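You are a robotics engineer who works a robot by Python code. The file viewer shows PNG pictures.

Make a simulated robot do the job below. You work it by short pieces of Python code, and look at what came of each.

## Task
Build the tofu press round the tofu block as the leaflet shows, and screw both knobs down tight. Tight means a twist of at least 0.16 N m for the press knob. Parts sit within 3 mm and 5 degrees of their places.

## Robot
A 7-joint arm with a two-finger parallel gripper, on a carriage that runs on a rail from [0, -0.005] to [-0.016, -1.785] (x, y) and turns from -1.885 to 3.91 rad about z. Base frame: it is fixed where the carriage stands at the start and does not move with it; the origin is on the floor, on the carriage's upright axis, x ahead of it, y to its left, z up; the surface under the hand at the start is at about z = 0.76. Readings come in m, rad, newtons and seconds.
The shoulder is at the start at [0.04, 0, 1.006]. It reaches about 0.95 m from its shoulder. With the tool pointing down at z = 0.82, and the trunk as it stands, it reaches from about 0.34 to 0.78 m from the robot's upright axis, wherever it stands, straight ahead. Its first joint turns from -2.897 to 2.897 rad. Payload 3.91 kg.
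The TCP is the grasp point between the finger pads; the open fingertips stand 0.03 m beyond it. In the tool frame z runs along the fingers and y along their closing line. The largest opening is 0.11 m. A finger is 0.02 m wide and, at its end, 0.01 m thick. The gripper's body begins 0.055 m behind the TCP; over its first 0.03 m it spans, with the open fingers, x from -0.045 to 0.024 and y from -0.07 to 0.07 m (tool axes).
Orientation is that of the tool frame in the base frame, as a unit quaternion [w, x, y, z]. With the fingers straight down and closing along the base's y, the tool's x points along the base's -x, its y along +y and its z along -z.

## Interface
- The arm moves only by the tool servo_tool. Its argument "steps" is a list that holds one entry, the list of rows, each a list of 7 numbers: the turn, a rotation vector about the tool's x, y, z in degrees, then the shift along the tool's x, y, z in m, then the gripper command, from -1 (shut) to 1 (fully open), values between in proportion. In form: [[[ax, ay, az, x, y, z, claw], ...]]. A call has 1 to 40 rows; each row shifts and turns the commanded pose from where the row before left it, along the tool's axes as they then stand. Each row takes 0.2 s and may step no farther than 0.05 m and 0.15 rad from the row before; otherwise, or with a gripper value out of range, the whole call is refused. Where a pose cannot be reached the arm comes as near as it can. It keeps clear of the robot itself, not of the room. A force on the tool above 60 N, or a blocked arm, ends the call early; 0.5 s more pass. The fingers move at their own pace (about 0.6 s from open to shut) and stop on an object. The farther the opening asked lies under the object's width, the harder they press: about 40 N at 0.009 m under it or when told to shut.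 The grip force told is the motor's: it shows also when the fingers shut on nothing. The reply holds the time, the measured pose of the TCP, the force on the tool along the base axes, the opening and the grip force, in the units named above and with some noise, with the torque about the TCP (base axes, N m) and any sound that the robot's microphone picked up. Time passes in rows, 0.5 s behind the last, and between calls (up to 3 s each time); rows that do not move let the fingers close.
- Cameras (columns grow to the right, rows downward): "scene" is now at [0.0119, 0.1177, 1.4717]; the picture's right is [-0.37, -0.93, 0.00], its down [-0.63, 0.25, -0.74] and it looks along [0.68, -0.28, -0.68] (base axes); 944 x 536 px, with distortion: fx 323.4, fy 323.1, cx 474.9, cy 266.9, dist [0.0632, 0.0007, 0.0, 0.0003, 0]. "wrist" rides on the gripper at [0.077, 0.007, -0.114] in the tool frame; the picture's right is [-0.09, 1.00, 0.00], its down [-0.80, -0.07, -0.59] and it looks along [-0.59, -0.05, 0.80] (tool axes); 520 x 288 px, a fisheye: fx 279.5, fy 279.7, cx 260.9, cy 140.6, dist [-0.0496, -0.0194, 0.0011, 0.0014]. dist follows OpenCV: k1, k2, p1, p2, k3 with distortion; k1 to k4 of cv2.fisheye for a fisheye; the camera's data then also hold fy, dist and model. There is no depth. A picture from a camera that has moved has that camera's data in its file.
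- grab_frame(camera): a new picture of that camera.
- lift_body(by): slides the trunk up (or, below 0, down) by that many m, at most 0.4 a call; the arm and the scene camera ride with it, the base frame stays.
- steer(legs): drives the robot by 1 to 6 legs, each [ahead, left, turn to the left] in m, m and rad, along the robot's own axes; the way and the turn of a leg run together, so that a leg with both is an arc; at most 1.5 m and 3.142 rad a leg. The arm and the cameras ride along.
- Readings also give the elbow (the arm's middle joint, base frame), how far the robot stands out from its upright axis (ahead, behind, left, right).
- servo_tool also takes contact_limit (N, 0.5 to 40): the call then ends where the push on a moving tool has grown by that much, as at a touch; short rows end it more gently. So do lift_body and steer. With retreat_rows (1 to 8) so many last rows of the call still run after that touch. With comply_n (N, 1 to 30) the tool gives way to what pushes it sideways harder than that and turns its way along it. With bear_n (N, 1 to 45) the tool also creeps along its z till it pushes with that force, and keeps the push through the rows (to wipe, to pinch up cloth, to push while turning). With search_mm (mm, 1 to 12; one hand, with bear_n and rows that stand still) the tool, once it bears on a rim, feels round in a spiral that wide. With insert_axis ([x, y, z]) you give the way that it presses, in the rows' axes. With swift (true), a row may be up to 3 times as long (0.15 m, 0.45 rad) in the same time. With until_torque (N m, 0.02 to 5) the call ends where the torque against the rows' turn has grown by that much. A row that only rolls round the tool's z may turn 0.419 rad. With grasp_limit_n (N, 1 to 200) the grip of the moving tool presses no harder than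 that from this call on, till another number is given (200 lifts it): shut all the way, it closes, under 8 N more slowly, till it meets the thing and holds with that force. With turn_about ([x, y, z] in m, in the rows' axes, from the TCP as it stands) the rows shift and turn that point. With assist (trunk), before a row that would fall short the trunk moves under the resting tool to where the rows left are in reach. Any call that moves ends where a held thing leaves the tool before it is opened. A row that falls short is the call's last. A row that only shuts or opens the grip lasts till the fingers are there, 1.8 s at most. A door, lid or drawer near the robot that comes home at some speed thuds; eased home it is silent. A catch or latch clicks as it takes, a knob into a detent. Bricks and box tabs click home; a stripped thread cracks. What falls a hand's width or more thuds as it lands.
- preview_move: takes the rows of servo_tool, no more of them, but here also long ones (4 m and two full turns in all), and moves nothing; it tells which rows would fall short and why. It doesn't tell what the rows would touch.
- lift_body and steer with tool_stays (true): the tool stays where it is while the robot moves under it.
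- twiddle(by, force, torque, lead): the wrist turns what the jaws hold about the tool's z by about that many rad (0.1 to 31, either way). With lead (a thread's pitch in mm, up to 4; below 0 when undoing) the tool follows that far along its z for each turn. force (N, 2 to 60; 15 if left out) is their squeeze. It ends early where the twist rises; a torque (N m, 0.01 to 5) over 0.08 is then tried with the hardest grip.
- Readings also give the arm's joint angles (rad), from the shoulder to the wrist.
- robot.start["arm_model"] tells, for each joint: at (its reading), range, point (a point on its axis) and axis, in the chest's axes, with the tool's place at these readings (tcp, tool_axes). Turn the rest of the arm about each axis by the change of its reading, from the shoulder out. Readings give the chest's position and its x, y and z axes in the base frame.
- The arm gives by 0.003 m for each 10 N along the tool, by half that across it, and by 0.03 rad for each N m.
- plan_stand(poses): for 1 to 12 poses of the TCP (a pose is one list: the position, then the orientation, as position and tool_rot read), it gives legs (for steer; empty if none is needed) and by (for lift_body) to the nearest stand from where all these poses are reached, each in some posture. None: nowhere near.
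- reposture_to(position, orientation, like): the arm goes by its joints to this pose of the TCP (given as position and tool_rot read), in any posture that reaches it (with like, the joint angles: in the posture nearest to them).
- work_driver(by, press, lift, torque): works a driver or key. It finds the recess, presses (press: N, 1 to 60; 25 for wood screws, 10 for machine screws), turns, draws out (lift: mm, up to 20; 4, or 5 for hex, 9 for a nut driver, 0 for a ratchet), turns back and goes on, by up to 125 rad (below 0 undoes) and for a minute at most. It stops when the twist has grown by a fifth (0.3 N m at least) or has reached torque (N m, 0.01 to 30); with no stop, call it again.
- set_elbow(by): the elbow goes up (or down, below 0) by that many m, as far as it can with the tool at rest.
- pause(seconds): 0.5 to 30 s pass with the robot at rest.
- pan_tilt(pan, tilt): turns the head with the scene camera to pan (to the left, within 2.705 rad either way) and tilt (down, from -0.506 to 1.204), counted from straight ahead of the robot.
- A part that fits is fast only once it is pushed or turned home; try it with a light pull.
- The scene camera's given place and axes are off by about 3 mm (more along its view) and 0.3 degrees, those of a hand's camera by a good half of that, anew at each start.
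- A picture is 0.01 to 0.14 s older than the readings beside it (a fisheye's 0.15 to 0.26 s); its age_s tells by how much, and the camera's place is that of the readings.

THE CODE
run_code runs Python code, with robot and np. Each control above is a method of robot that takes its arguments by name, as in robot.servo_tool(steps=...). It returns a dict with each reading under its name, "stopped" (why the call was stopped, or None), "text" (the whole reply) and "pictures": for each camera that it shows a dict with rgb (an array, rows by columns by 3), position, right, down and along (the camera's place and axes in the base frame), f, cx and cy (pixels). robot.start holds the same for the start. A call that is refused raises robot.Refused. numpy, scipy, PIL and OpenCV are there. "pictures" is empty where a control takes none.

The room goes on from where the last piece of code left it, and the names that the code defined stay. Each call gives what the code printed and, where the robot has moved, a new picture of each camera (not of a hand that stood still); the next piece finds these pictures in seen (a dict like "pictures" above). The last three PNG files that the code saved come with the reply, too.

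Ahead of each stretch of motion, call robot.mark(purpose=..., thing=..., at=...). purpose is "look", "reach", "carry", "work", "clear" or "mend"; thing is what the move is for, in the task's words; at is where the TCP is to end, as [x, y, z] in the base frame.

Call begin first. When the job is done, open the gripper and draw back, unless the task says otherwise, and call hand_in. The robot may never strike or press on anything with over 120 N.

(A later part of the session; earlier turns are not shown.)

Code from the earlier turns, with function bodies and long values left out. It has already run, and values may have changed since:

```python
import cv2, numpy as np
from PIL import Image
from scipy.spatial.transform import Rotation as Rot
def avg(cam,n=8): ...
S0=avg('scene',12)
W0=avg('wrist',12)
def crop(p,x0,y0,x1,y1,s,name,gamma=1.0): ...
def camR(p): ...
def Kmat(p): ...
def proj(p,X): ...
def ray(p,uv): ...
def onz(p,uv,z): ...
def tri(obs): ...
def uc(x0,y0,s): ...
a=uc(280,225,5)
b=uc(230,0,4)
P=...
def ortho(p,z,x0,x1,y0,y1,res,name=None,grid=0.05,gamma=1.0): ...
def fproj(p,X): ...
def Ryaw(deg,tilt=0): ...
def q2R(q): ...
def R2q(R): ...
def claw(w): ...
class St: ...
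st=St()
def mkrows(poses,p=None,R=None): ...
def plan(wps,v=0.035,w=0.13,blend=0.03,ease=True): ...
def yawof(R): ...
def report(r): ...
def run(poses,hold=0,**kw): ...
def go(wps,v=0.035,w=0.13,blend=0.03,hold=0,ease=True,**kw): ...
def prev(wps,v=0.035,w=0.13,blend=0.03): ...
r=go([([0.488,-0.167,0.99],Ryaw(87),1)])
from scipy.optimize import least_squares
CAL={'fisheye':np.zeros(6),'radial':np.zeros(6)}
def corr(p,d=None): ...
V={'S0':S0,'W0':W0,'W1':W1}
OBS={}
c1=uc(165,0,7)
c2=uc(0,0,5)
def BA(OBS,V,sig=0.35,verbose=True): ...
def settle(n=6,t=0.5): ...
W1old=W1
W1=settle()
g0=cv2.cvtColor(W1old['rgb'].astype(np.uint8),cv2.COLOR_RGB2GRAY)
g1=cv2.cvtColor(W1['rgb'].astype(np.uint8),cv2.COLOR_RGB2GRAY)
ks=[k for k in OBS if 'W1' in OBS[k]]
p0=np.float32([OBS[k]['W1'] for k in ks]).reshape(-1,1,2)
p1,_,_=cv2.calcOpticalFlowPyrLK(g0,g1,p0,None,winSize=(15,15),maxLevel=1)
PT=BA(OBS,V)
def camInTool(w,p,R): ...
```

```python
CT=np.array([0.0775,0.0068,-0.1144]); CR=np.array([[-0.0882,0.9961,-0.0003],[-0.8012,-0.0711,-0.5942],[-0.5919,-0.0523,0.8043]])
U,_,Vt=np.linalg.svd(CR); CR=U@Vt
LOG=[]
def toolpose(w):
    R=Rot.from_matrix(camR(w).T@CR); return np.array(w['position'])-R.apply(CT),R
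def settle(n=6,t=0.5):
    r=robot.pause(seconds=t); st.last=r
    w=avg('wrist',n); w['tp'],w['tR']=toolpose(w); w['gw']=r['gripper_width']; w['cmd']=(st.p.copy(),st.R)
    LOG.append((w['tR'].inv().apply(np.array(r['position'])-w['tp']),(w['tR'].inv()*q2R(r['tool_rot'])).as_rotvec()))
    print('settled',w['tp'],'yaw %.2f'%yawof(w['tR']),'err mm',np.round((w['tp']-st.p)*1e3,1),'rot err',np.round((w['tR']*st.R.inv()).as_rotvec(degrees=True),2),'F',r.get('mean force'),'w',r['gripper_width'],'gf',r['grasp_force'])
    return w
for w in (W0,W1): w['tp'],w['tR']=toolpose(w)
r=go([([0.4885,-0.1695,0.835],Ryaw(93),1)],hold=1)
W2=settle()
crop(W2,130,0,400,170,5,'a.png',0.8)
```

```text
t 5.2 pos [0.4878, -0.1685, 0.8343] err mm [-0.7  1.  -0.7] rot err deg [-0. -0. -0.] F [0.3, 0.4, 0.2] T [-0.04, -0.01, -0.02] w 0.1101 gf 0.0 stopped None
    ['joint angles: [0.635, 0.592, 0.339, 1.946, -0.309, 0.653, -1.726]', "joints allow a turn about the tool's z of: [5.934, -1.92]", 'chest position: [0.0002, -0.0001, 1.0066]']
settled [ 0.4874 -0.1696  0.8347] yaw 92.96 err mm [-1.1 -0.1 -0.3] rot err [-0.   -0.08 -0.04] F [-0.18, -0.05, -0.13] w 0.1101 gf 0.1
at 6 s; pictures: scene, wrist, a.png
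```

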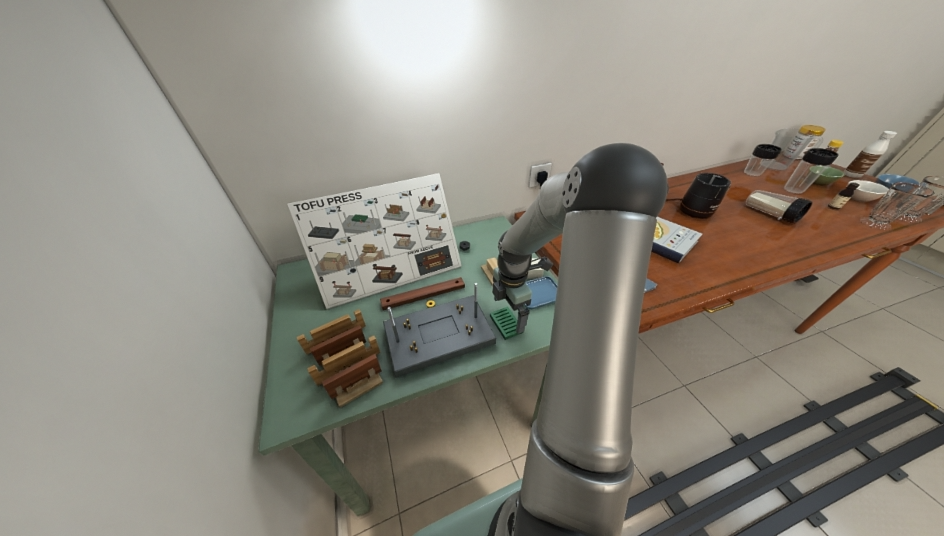

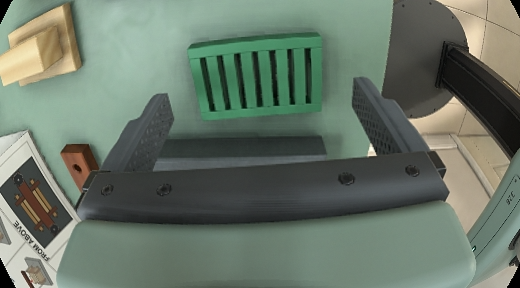

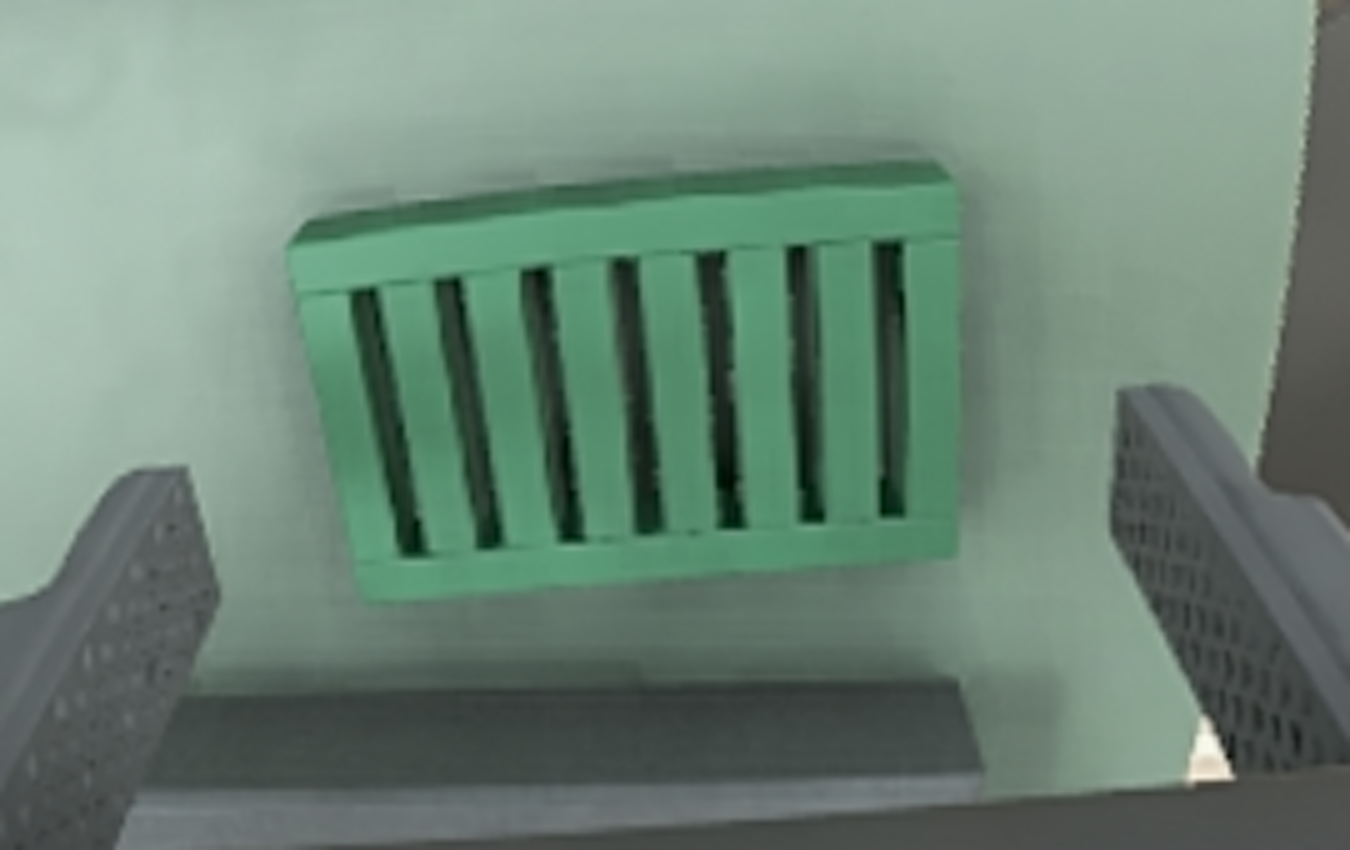

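```python
from scipy.ndimage import map_coordinates
TH={};PR={}
def par(**kw):
    for k,v in kw.items():
        if isinstance(v,tuple): TH[k]=v[0];PR[k]=v
        else: TH[k]=v;PR[k]=(v,0.02)
for i in range(6):
    par(**{'cw%d'%i:(0.,0.0012 if i<3 else 0.002),'cs%d'%i:(0.,0.0025 if i<3 else 0.004)})
    TH['cw%d'%i]=CAL['fisheye'][i];TH['cs%d'%i]=CAL['radial'][i]
def addview(n,w):
    V[n]=w
    if w['model']=='fisheye':
        for i in range(6): par(**{'%s_%d'%(n,i):(0.,0.0001 if i<3 else 0.0003)})
def cam(n,t=None):
    t=TH if t is None else t; w=V[n]
    if w['model']=='fisheye': d=np.array([t['cw%d'%i]+t['%s_%d'%(n,i)] for i in range(6)])
    else: d=np.array([t['cs%d'%i] for i in range(6)])
    if '_R' not in w:
        U,_,Vt=np.linalg.svd(camR(w)); w['_R']=U@Vt
    R=w['_R']; q=dict(w); q['position']=np.array(w['position'])+R.T@d[:3]; q['right'],q['down'],q['along']=cv2.Rodrigues(d[3:])[0]@R
    return q
def loc(t,o,x,y,z):
    c,s=np.cos(t[o+'a']),np.sin(t[o+'a']); return np.array([t[o+'x']+c*x-s*y,t[o+'y']+s*x+c*y,z])
def camray(w,uv):
    return ray(dict(w,right=np.array([1.,0,0]),down=np.array([0,1.,0]),along=np.array([0,0,1.])),uv)
ED={};PTS={}
def measure_edge(n,fn,t0,t1,R=2.0,pol=0):
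    q=cam(n);A,B=fn(TH); e=fproj(q,np.array([A+(B-A)*t0,A+(B-A)*t1])); L=np.linalg.norm(e[1]-e[0]); N=int(np.clip(L/3,2,24))
    ts=np.linspace(t0,t1,N); X=A+np.outer(ts,B-A); uv=fproj(q,X); tg=fproj(q,X+(B-A)*1e-3)-uv; tg/=np.linalg.norm(tg,axis=1,keepdims=True); nm=np.c_[-tg[:,1],tg[:,0]]
    im=V[n]['rgb'].astype(np.float32); ss=np.arange(-R-0.5,R+0.51,0.1); out=[]
    for u,tt,nn in zip(uv,tg,nm):
        if not(2<u[0]<im.shape[1]-3 and 2<u[1]<im.shape[0]-3): continue
        g=u+ss[:,None,None]*nn+np.linspace(-1.5,1.5,5)[None,:,None]*tt
        pr=cv2.remap(im,g[...,0].astype(np.float32),g[...,1].astype(np.float32),cv2.INTER_CUBIC).mean(1)
        d=pr[10:]-pr[:-10]; m=np.linalg.norm(d,axis=1) if pol==0 else np.maximum(pol*d.mean(1),0); i=int(m.argmax())
        if 0<i<len(m)-1 and m[i]>4:
            lo=i
            while lo>0 and m[lo-1]>0.6*m[i]: lo-=1
            hi=i
            while hi<len(m)-1 and m[hi+1]>0.6*m[i]: hi+=1
            wt=m[lo:hi+1]-0.6*m[i]; out.append(u+nn*(ss[5:-5][lo:hi+1]@wt/wt.sum()))
    return np.array(out)
def edge(n,name,fn,t0=0.08,t1=0.92,R=2.0,pol=0):
    uv=measure_edge(n,fn,t0,t1,R,pol)
    ED[(n,name)]=dict(fn=fn,t0=t0,t1=t1,R=R,pol=pol,uv=uv,rays=camray(V[n],uv) if len(uv) else np.zeros((0,3)))
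def remeasure(sel=lambda k:True,R=None):
    for k in list(ED):
        if sel(k): e=ED[k]; edge(k[0],k[1],e['fn'],e['t0'],e['t1'],R or e['R'],e['pol'])
def point(n,name,fn,uv,sig=0.4): PTS[(n,name)]=dict(fn=fn,uv=np.array(uv,float),sig=sig)
def eres(e,q,t):
    A,B=e['fn'](t); nn=np.cross(A-q['position'],B-q['position']); nn=camR(q)@(nn/np.linalg.norm(nn)); return e['rays']@nn*q['f']
def solve(free=None,sel=lambda k:True,show=True):
    free=list(TH) if free is None else [k for k in TH if free(k)]
    Es={k:e for k,e in ED.items() if sel(k) and len(e['uv'])}; Ps={k:e for k,e in PTS.items() if sel(k)}; vs={k[0] for k in list(Es)+list(Ps)}
    mu=np.array([PR[k][0] for k in free]); sg=np.array([PR[k][1] for k in free])
    def f(x):
        t=dict(TH); t.update(zip(free,x)); qs={n:cam(n,t) for n in vs}; res=[(x-mu)/sg]
        for k,e in Es.items():
            rr=eres(e,qs[k[0]],t)/0.3; rr=np.sign(rr)*np.sqrt(2*(np.sqrt(1+rr*rr)-1)); res.append(rr*np.sqrt(min(1,2.5/len(rr))))
        for k,e in Ps.items():
            rr=(fproj(qs[k[0]],e['fn'](t))[0]-e['uv'])/e['sig']; res.append(np.sign(rr)*np.sqrt(2*(np.sqrt(1+rr*rr)-1)))
        return np.concatenate(res)
    s=least_squares(f,np.array([TH[k] for k in free]),x_scale=0.001,max_nfev=15,method='trf'); TH.update(zip(free,s.x))
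    sd=np.sqrt(np.diag(np.linalg.inv(s.jac.T@s.jac)))
    for i in range(6): CAL['fisheye'][i]=TH['cw%d'%i];CAL['radial'][i]=TH['cs%d'%i]
    if show:
        print('; '.join('%s %.1f±%.1f'%(k,TH[k]*1e3,d*1e3) for k,d in zip(free,sd) if '_' not in k))
        print('edges>0.35px:',[(k,round(float(np.median(eres(e,cam(k[0]),TH))),2)) for k,e in Es.items() if abs(np.median(eres(e,cam(k[0]),TH)))>0.35])
        print('pts>0.7px:',[(k,np.round(fproj(cam(k[0]),e['fn'](TH))[0]-e['uv'],1).tolist()) for k,e in Ps.items() if np.abs(fproj(cam(k[0]),e['fn'](TH))[0]-e['uv']).max()>0.7])
def draw(n,x0,y0,x1,y1,s,name,segs=(),pts=(),gamma=0.8,eds=True):
    q=cam(n) if isinstance(n,str) else n
    im=cv2.resize(np.ascontiguousarray(q['rgb'][y0:y1,x0:x1]).astype(np.float32),None,fx=s,fy=s,interpolation=cv2.INTER_CUBIC); im=(255*(np.clip(im,0,255)/255)**gamma).astype(np.uint8).copy()
    tr=lambda uv:((uv-[x0,y0]+.5)*s-.5)
    def ln(A,B,col): cv2.polylines(im,[np.round(tr(fproj(q,A+np.outer(np.linspace(0,1,20),B-A)))*16).astype(np.int32)],False,col,1,cv2.LINE_AA,4)
    if eds and isinstance(n,str):
        for k,e in ED.items():
            if k[0]==n:
                ln(*e['fn'](TH),(255,0,0))
                for u in e['uv']: cv2.circle(im,tuple(np.round(tr(u)).astype(int)),2,(255,255,0),-1)
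        pts=list(pts)+[e['fn'](TH) for k,e in PTS.items() if k[0]==n]
    for A,B in segs: ln(np.array(A),np.array(B),(0,0,255))
    for X in pts: cv2.drawMarker(im,tuple(np.round(tr(fproj(q,np.array(X))[0])).astype(int)),(255,0,255),cv2.MARKER_CROSS,9,1)
    Image.fromarray(im).save(name)
for n,w in (('S0',S0),('W0',W0),('W1',W1),('W2',W2)): addview(n,w)
def boxedge(o,L,W,z,side):
    # side: F(+x) N(-x) L(+y) R(-y); L along x, W along y ; z: key or fn
    zz=(lambda t:t[z]) if isinstance(z,str) else z
    sx={'F':((1,-1),(1,1)),'N':((-1,-1),(-1,1)),'L':((-1,1),(1,1)),'R':((-1,-1),(1,-1))}[side]
    return lambda t:tuple(loc(t,o,i*t[L]/2,j*t[W]/2,zz(t)) for i,j in sx)
par(tz=0.764,bx=0.5185,by=0.013,ba=(0.,0.1),bL=0.157,bW=0.255,bz=0.793,pL=0.060,pW=0.091,pd=0.005,postD=0.1045,postz=0.919,pinx=0.037,pinw=0.0095,piny=0.0678,pine=0.0772,pinz=0.806)
par(gx=0.4885,gy=-0.1685,ga=(0.051,0.1),gL=0.088,gW=0.057,gz=0.775)
for n,sides in (('S0','FNLR'),('W0','NR'),('W1','FNR'),('W2','R')):
    for s_ in sides: edge(n,'base'+s_,boxedge('b','bL','bW','bz',s_),0.08,0.92 if (n,s_) not in (('W1','F'),('W1','N'),('W2','R')) else 0.42)
edge('W0','baseF',boxedge('b','bL','bW','bz','F'))
for n,s_ in (('S0','N'),('W0','R'),('W1','R'),('W2','R')): edge(n,'baseb'+s_,boxedge('b','bL','bW','tz',s_),0.08,0.92 if n!='W2' else 0.8,R=3)
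for n,sides in (('S0','FNLR'),('W0','FLR'),('W1','FNL'),('W2','FNLR')):
    for s_ in sides: edge(n,'g'+s_,boxedge('g','gL','gW','gz',s_),R=2.5)
for n,s_ in (('S0','N'),('W0','R'),('W2','R')): edge(n,'gb'+s_,boxedge('g','gL','gW','tz',s_),R=2)
for k,(i,j,ee) in {'pinFRe':(1,0,1),'pinFRo':(1,1,0),'pinFRi':(1,-1,0),'pinNRe':(-1,0,1),'pinNRo':(-1,1,0),'pinNRi':(-1,-1,0)}.items():
    for n,uv in OBS[k].items(): point(n,k,lambda t,i=i,j=j,ee=ee:loc(t,'b',i*(t['pinx']+j*t['pinw']),-(t['pine'] if ee else t['piny']),t['pinz']),uv)
for n,uv in OBS['postR top'].items(): point(n,'postR',lambda t:loc(t,'b',0,-t['postD'],t['postz']),uv)
for n,uv in OBS['postR bot'].items(): point(n,'postRb',lambda t:loc(t,'b',0,-t['postD'],t['bz']),uv,0.6)
for n,uv in OBS['postL bot'].items(): point(n,'postLb',lambda t:loc(t,'b',0,t['postD'],t['bz']),uv,0.6)
for k,(i,j) in {'pocket FL':(1,1),'pocket FR':(1,-1),'pocket NL':(-1,1),'pocket NR':(-1,-1)}.items():
    for n,uv in OBS[k].items(): point(n,k,lambda t,i=i,j=j:loc(t,'b',i*t['pL']/2,j*t['pW']/2,t['bz']),uv,0.6)
for k,nm in (('wash1','wa'),('wash2','wb'),('knobL','kl'),('knobR','kr'),('bar holeL','hl'),('bar holeR','hr')):
    par(**{nm+'x':PT[k][0],nm+'y':PT[k][1],nm+'z':PT[k][2]})
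    for n,uv in OBS[k].items(): point(n,k,lambda t,nm=nm:np.array([t[nm+'x'],t[nm+'y'],t[nm+'z']]),uv)
par(fw=(0.01,0.0005),fz=(0.03,0.0004))
fa=uc(130,70,16); fb=uc(335,60,16)
for k,(i,j,uv) in enumerate([(1,-1,fa(602,375)),(-1,-1,fa(706,790)),(1,1,fb(293,287)),(-1,1,fb(275,750))]):
    point('W1','fing%d'%k,lambda t,i=i,j=j:W1['tp']+W1['tR'].apply([i*t['fw'],j*0.055,t['fz']]),uv,0.5)
import time;t0=time.time()
solve(show=False); remeasure(R=1.5); solve(); print(time.time()-t0)
draw('W2',130,0,400,170,5,'a.png'); draw('W1',165,0,335,170,7,'b.png'); draw('S0',370,270,540,390,8,'c.png')
```

```text
cw0 0.4±0.3; cs0 -0.3±1.9; cw1 1.4±0.3; cs1 -0.8±1.9; cw2 1.5±0.6; cs2 -4.2±1.9; cw3 0.6±1.1; cs3 -1.7±2.1; cw4 -2.2±1.2; cs4 -0.3±2.2; cw5 -2.6±1.2; cs5 4.8±2.3; tz 764.1±0.9; bx 520.2±0.4; by 14.4±0.7; ba -7.8±2.6; bL 158.1±0.5; bW 256.4±0.9; bz 790.4±0.9; pL 60.7±0.8; pW 90.5±1.1; pd 5.0±20.0; postD 103.5±0.6; postz 918.4±0.9; pinx 36.9±0.2; pinw 9.6±0.2; piny 67.8±0.5; pine 77.4±0.5; pinz 805.4±0.9; gx 489.2±0.2; gy -168.1±0.3; ga 57.1±3.9; gL 88.4±0.4; gW 57.2±0.3; gz 774.5±0.9; wax 472.8±1.0; way -334.5±0.7; waz 769.1±2.6; wbx 630.5±1.0; wby 5.0±1.2; wbz 769.2±1.7; klx 837.1±3.4; kly -176.5±1.0; klz 784.0±3.0; krx 756.5±2.8; kry -339.3±1.0; krz 779.5±3.1; hlx 678.7±1.6; hly 116.6±1.5; hlz 779.2±2.0; hrx 678.0±1.5; hry -90.9±1.0; hrz 777.4±2.1; fw 9.7±0.2; fz 30.0±0.4
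edges>0.35px: [(('S0', 'baseN'), 0.58), (('S0', 'baseL'), 0.36), (('S0', 'baseR'), -0.58), (('W1', 'baseN'), 0.38), (('W2', 'baseR'), 0.37), (('W2', 'basebR'), -0.41), (('W2', 'gR'), -0.62), (('S0', 'gbN'), -0.42), (('W0', 'gbR'), 0.44)]
pts>0.7px: [(('W0', 'postRb'), [-0.9, -0.3]), (('W0', 'postLb'), [-1.8, -0.7]), (('W0', 'pocket FL'), [-1.5, 0.2]), (('S0', 'pocket FR'), [-0.8, 0.1]), (('W0', 'pocket FR'), [-1.1, 0.3]), (('W0', 'pocket NL'), [-1.1, -0.1]), (('W1', 'fing1'), [0.7, 1.1]), (('W1', 'fing3'), [-1.4, -0.2])]
6.256378889083862
at 6 s; pictures: a.png, b.png, c.png
```

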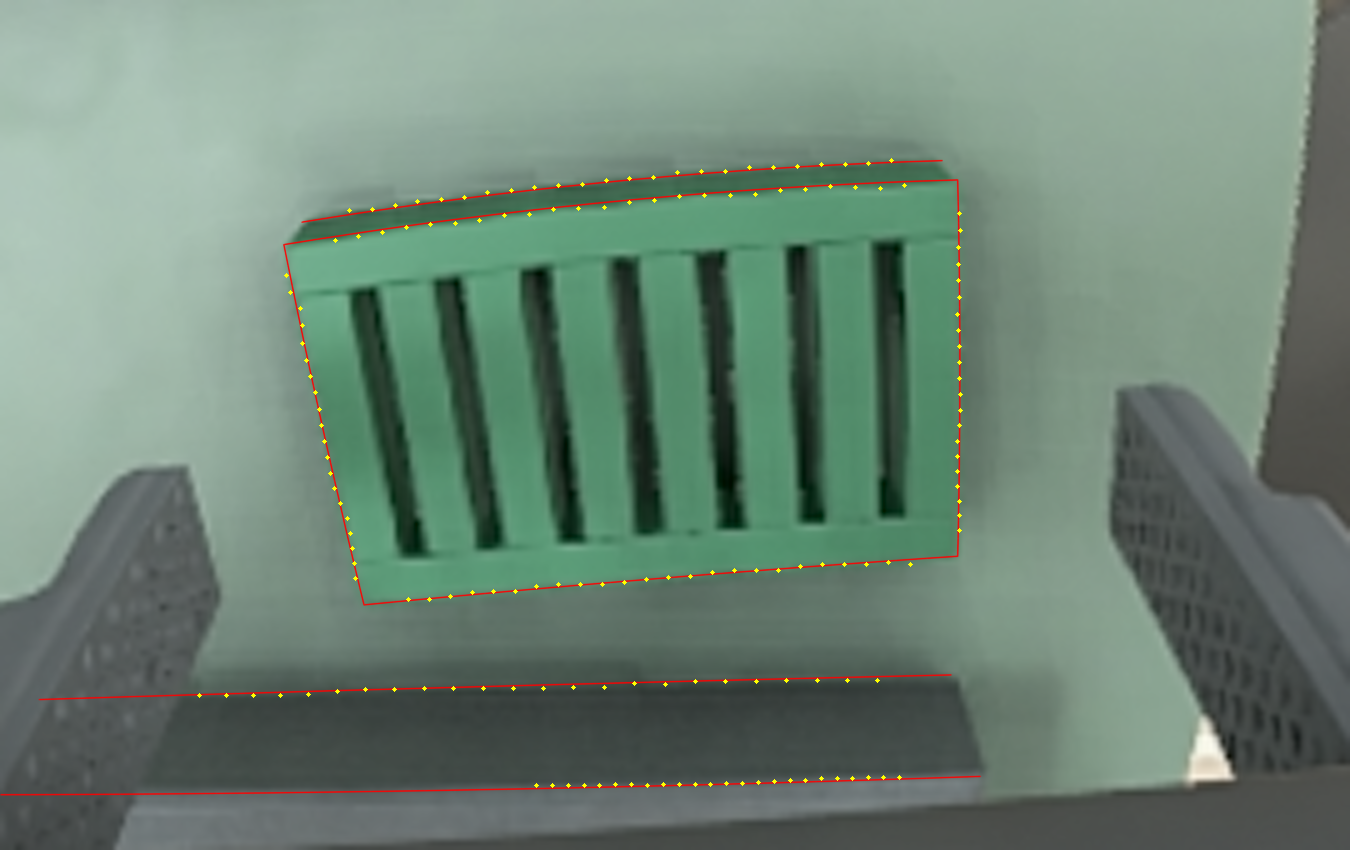

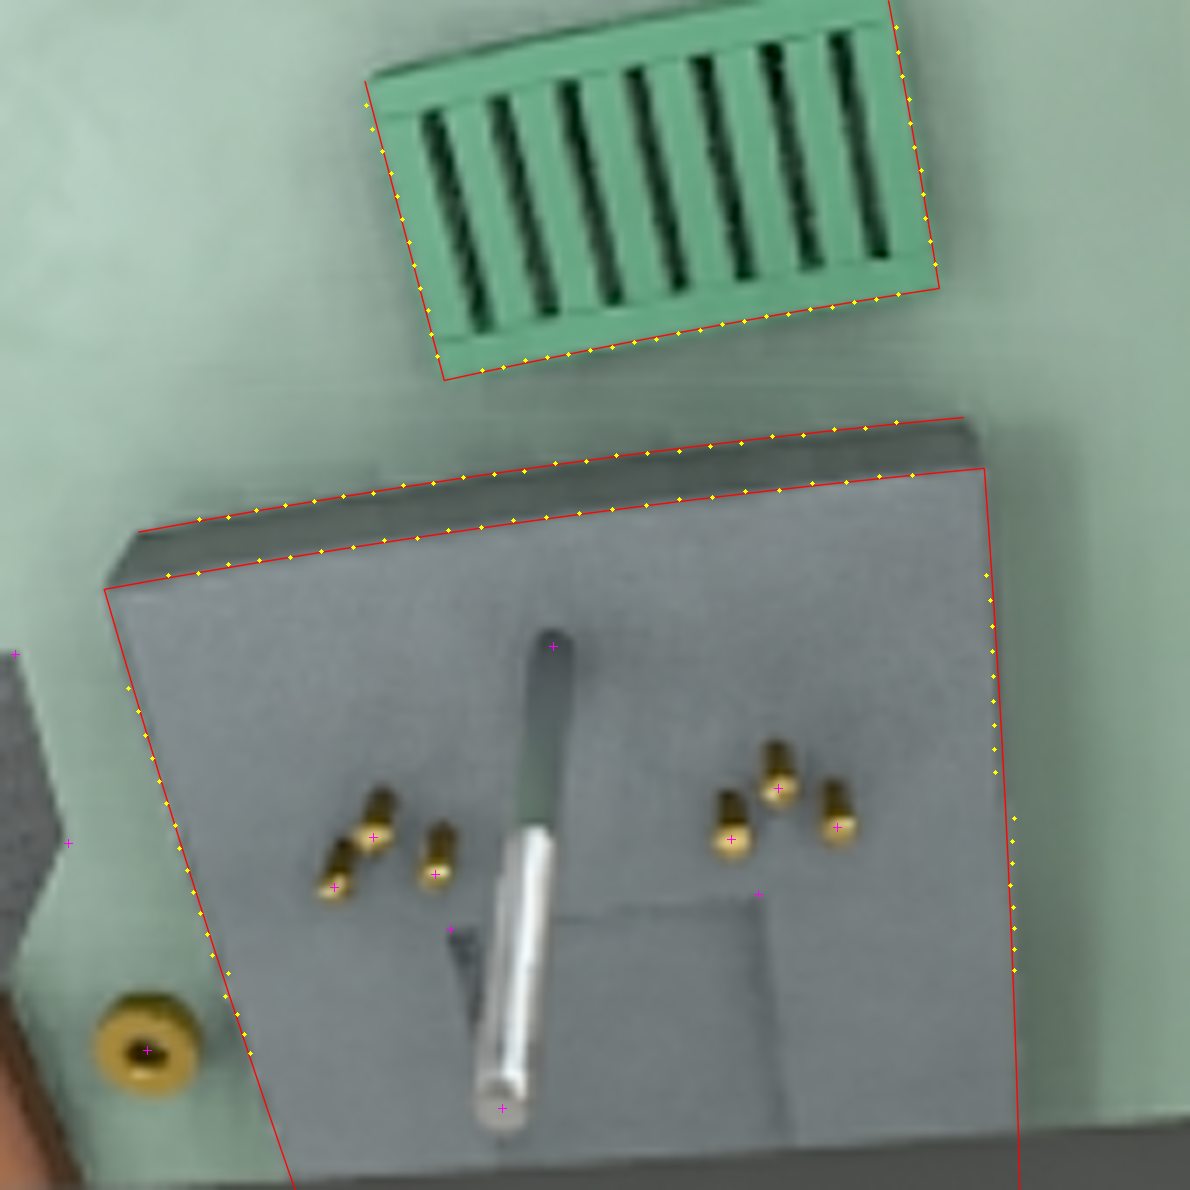

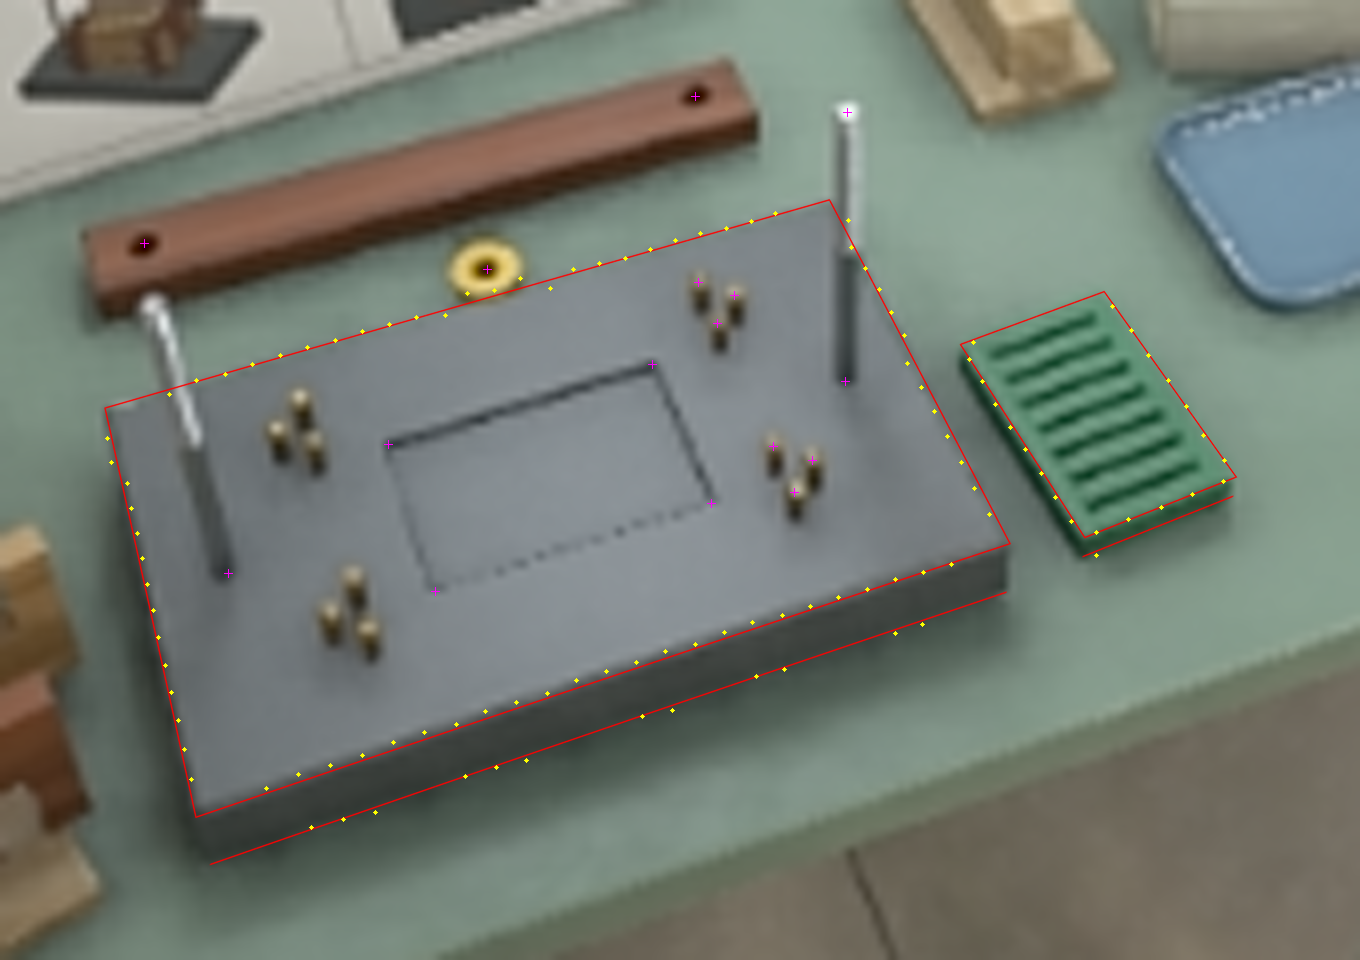

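```python
Rg=Ryaw(93.2); pg=np.array([0.4900,-0.168,0.7997])
ps=plan([(pg,Rg,claw(0.102))],v=0.02)
ps+=[(pg,Rg,claw(0.079))]*3
r=run(ps)
W3=settle()
crop(W3,130,0,400,170,5,'a.png',0.8)
```

```text
t 7.0 pos [0.4888, -0.1692, 0.8048] err mm [-1.2 -1.2  5.1] rot err deg [ 0.09 -0.4  -0.28] F [-0.5, -0.2, 0.4] T [0.0, 0.01, -0.01] w 0.1019 gf 0.3 stopped stopped in row 3: the force on the tool passed its limit at 106 N (the readings are from after the stop); the commanded pose is now the measured one
    ['joint angles: [0.611, 0.648, 0.312, 1.95, -0.337, 0.588, -1.7]', "joints allow a turn about the tool's z of: [5.934, -1.92]", 'chest position: [0.0003, -0.0001, 1.0066]', 'stops so far: 1, the hardest at 106 N', 'stopped in row 3: the force on the tool passed its limit at 106 N (the readings are from after the stop); the commanded pose is now the measured one']
settled [ 0.4891 -0.1686  0.8042] yaw 93.03 err mm [ 0.3  0.6 -0.6] rot err [-0.1   0.19  0.12] F [0.12, 0.22, -0.47] w 0.1019 gf 0.0
at 7 s; hardest force stop 106 N; pictures: scene, wrist, a.png
```

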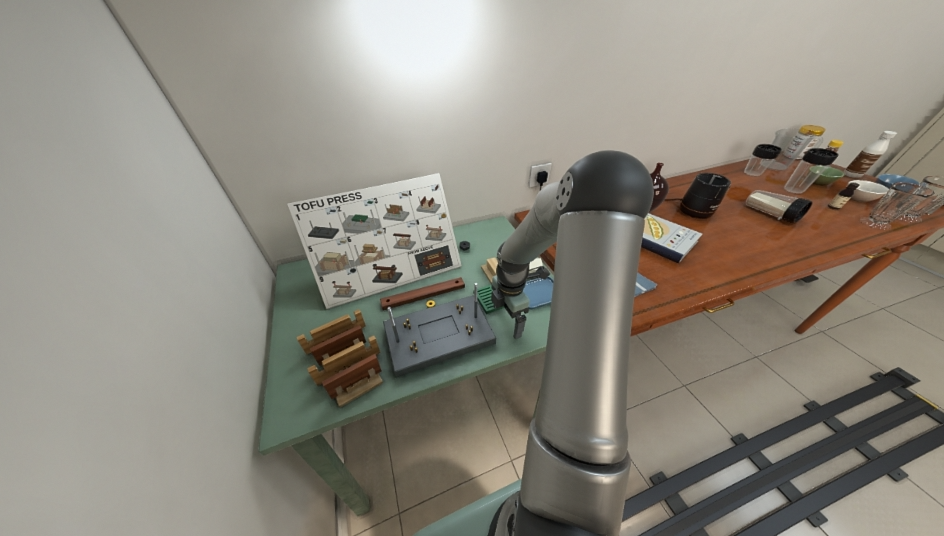

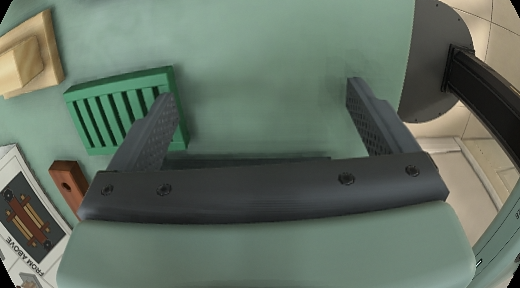

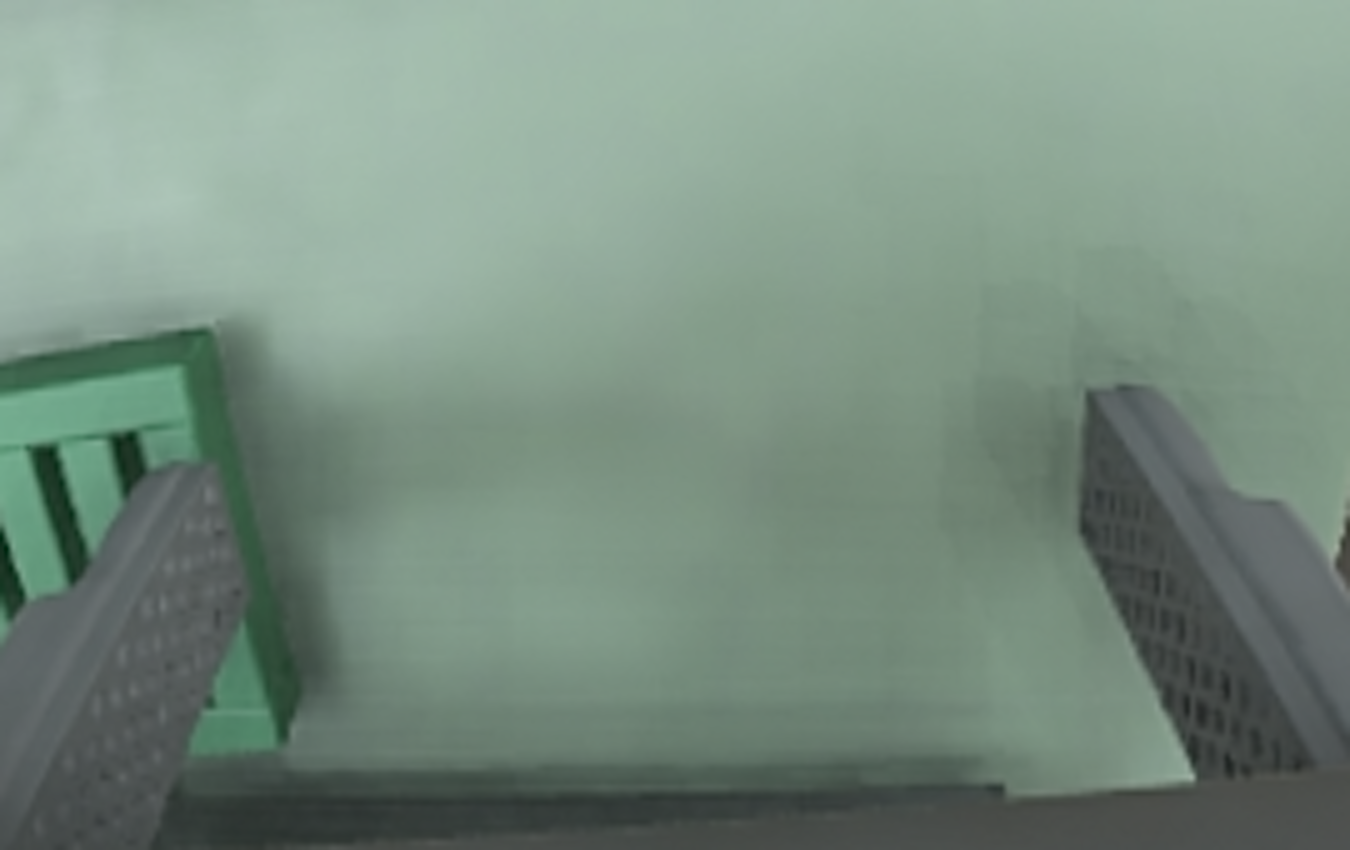

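```python
S3=avg('scene',8); addview('W3',W3)
d=np.abs(S3['rgb']-S0['rgb']).max(2)
crop(np.repeat(np.clip(d*5,0,255)[...,None],3,2),270,165,600,420,4,'a.png')
crop(S3,440,230,570,350,8,'b.png',0.8)
ortho(cam('W3'),0.775,0.50,0.72,-0.26,-0.10,0.0002,'c.png',0.01)
```

```text
at 7 s; pictures: a.png, b.png, c.png
```

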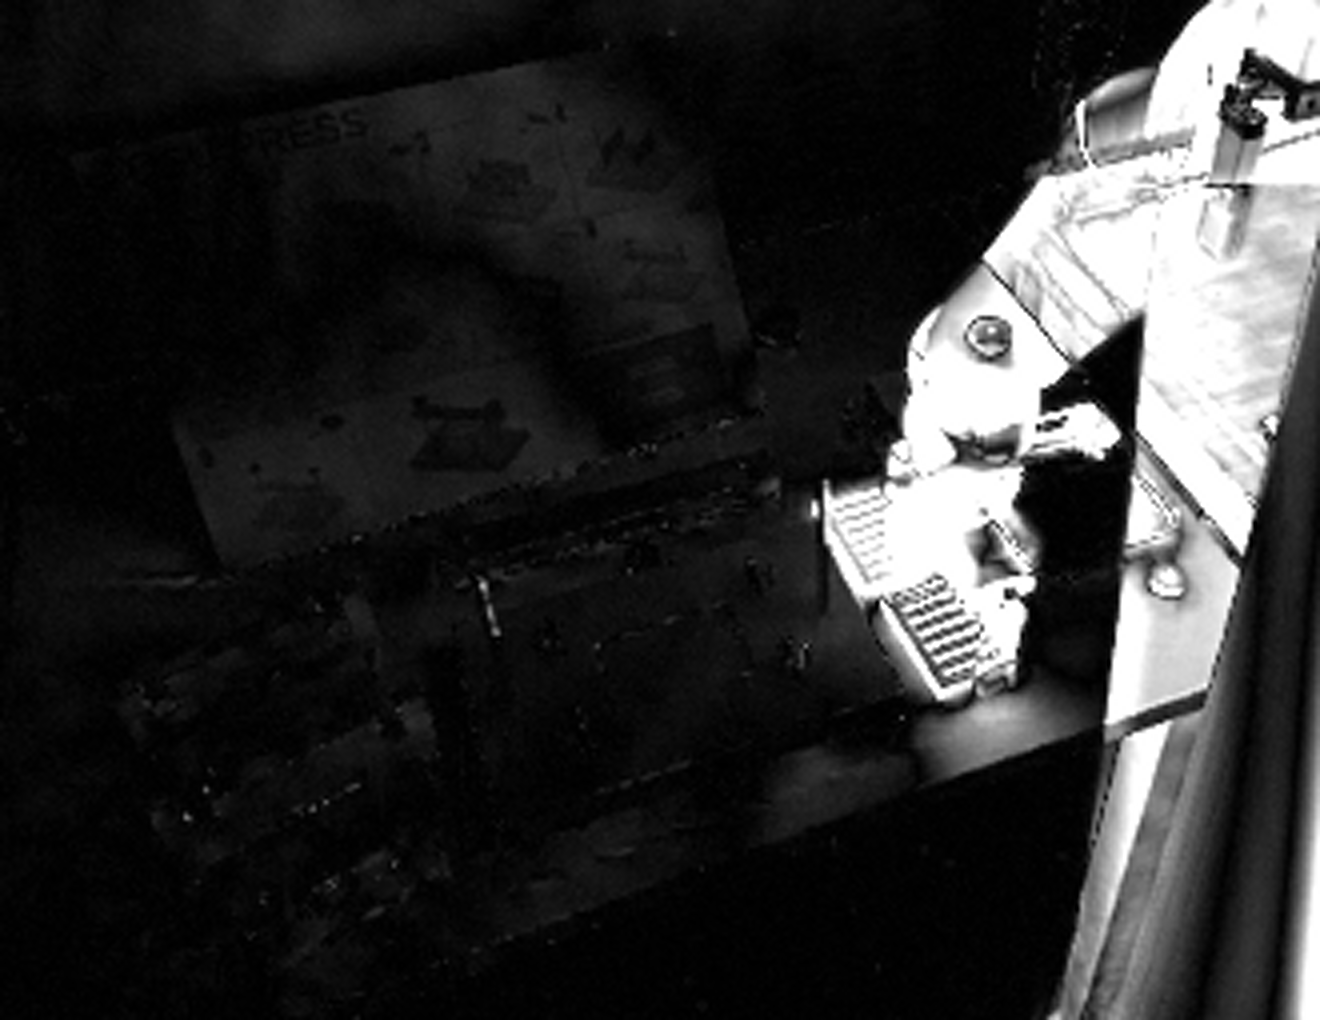

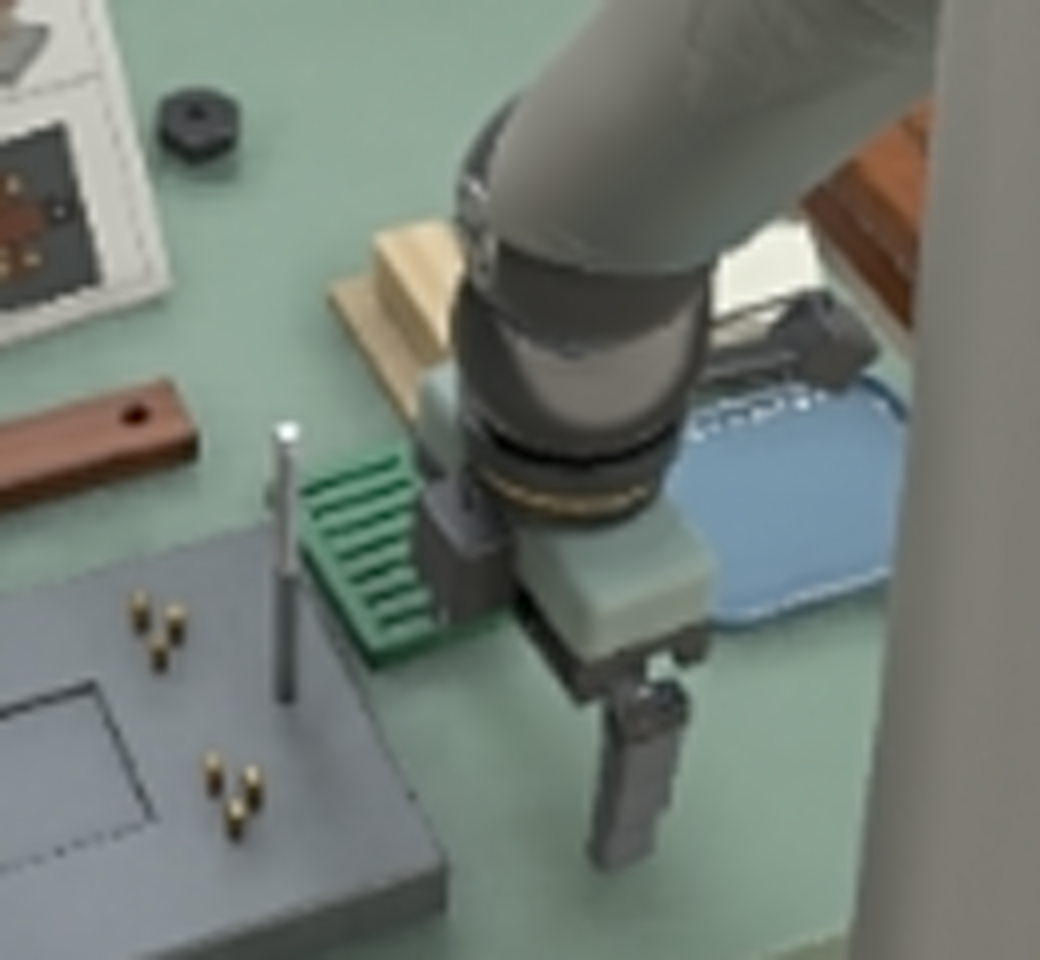

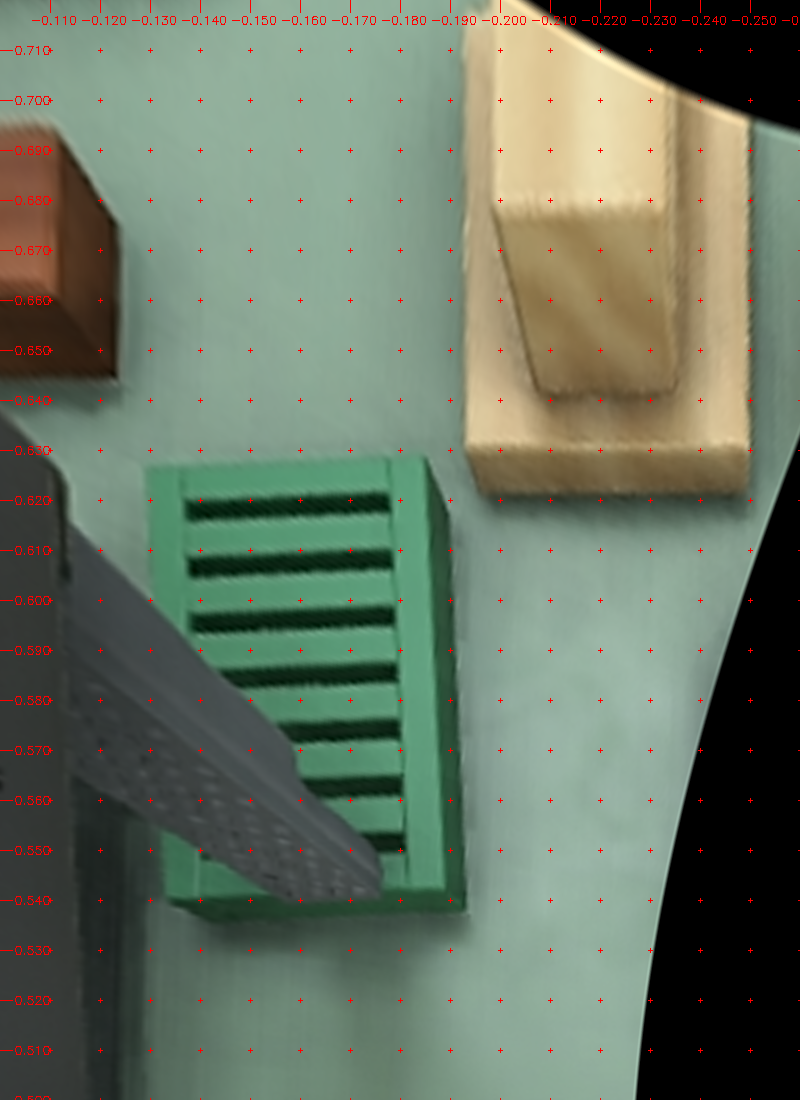

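```python
robot.mark(purpose='mend',thing='drain grate',at=[0.585,-0.159,0.7995])
st.g=claw(0.102)
Rg=Ryaw(92.5)
r=go([([0.492,-0.168,0.826],Rg,1),([0.5848,-0.159,0.822],Rg,claw(0.104))],v=0.025,blend=0.015)
W4=settle(); addview('W4',W4)
par(hx=0.5845,hy=-0.159,ha=(0.042,0.1))
for s_ in 'FNLR': edge('W4','h'+s_,boxedge('h','gL','gW','gz',s_),R=3)
solve(lambda k:k in('hx','hy','ha'),lambda k:k[0]=='W4')
draw('W4',130,0,400,170,5,'a.png')
```

```text
t 9.2 pos [0.5847, -0.1579, 0.8229] err mm [-0.1  1.1  0.9] rot err deg [0.15 0.33 0.09] F [0.2, -0.9, 0.4] T [0.01, -0.02, 0.01] w 0.1043 gf 0.0 stopped None
    ['joint angles: [0.511, 0.785, 0.33, 1.6, -0.318, 0.817, -1.667]', "joints allow a turn about the tool's z of: [5.585, -1.745]", 'chest position: [0.0003, -0.0001, 1.0066]', 'stops so far: 1, the hardest at 106 N']
settled [ 0.5861 -0.1576  0.8241] yaw 92.65 err mm [1.3 1.4 2.1] rot err [0.14 0.26 0.15] F [-0.02, 0.33, -0.13] w 0.1043 gf 0.0
hx 585.2±0.1; hy -158.8±0.2; ha -9.9±4.7
edges>0.35px: [(('W4', 'hL'), -1.16), (('W4', 'hR'), 1.07)]
pts>0.7px: []
at 10 s; pictures: scene, wrist, a.png
```

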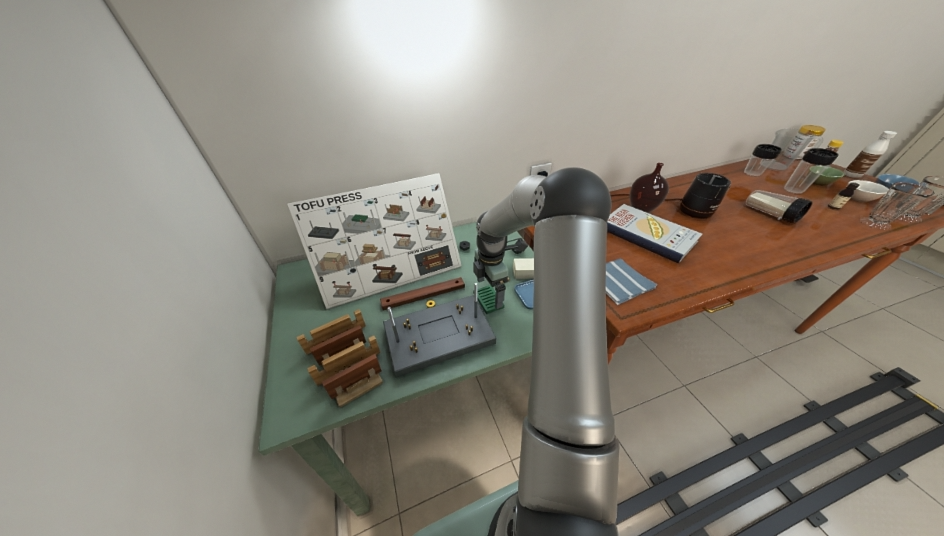

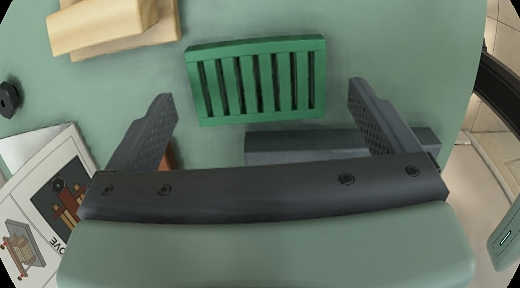

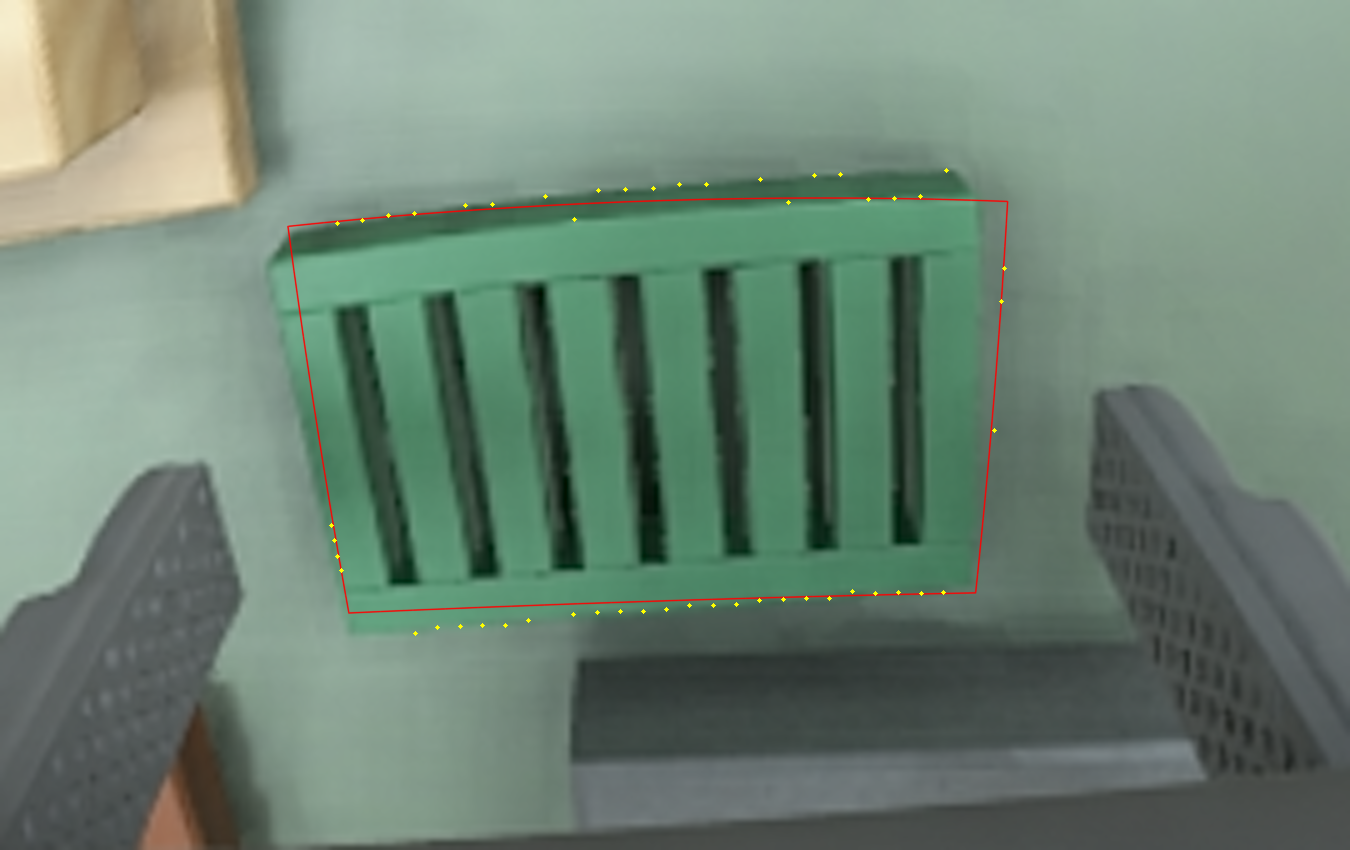

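```python
def sync(w): st.p=w['tp'].copy(); st.R=w['tR']
c=uc(130,0,5)
X=onz(cam('W4'),[c(268,265),c(975,200),c(972,590),c(352,635)],TH['gz']); print(X,X.mean(0))
TH['hx'],TH['hy']=X.mean(0)[:2]; TH['ha']=0.045
remeasure(lambda k:k[0]=='W4',2)
solve(lambda k:k in('hx','hy','ha'),lambda k:k[0]=='W4')
sync(W4)
Rg=Ryaw(90+np.degrees(TH['ha'])); pg=np.array([TH['hx'],TH['hy'],0.7985]); print(pg,yawof(Rg))
if abs(TH['ha']-0.045)<0.025:
    r=go([(pg,Rg,st.g)],v=0.012,contact_limit=6)
    if not r['stopped']:
        r=run([(pg,Rg,claw(0.079))])
        W5=settle(); crop(W5,130,0,400,170,5,'a.png',0.8)
```

```text
[[ 0.6325 -0.1829  0.7745]
 [ 0.5448 -0.187   0.7745]
 [ 0.5418 -0.1301  0.7745]
 [ 0.6299 -0.1268  0.7745]] [ 0.5872 -0.1567  0.7745]
hx 587.3±0.1; hy -156.9±0.1; ha 48.2±4.3
edges>0.35px: []
pts>0.7px: []
[ 0.5873 -0.1569  0.7985] 92.7610143111082
t 11.2 pos [0.5864, -0.1578, 0.7955] err mm [-0.9 -0.9 -3. ] rot err deg [ 0.   -0.16 -0.17] F [0.1, 0.8, 0.1] T [-0.01, 0.02, 0.01] w 0.1043 gf 0.0 stopped None
    ['joint angles: [0.497, 0.827, 0.312, 1.606, -0.335, 0.757, -1.651]', "joints allow a turn about the tool's z of: [5.585, -1.745]", 'chest position: [0.0004, -0.0002, 1.0066]', 'stops so far: 1, the hardest at 106 N']
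t 11.7 pos [0.5865, -0.1578, 0.7956] err mm [-0.8 -0.9 -2.9] rot err deg [ 0.   -0.16 -0.17] F [-0.3, 0.3, 0.2] T [-0.01, -0.03, -0.01] w 0.0889 gf 38.0 stopped None
    ['mean force: [-0.03, 0.03, -0.08]', 'joint angles: [0.497, 0.827, 0.312, 1.606, -0.335, 0.757, -1.651]', "joints allow a turn about the tool's z of: [5.585, -1.745]", 'chest position: [0.0003, -0.0001, 1.0066]', 'stops so far: 1, the hardest at 106 N']
settled [ 0.5884 -0.1572  0.7969] yaw 92.57 err mm [ 1.2 -0.2 -1.6] rot err [-0.05 -0.21 -0.19] F [-0.12, -0.67, -0.26] w 0.0889 gf 38.7
at 12 s; pictures: scene, wrist, a.png
```

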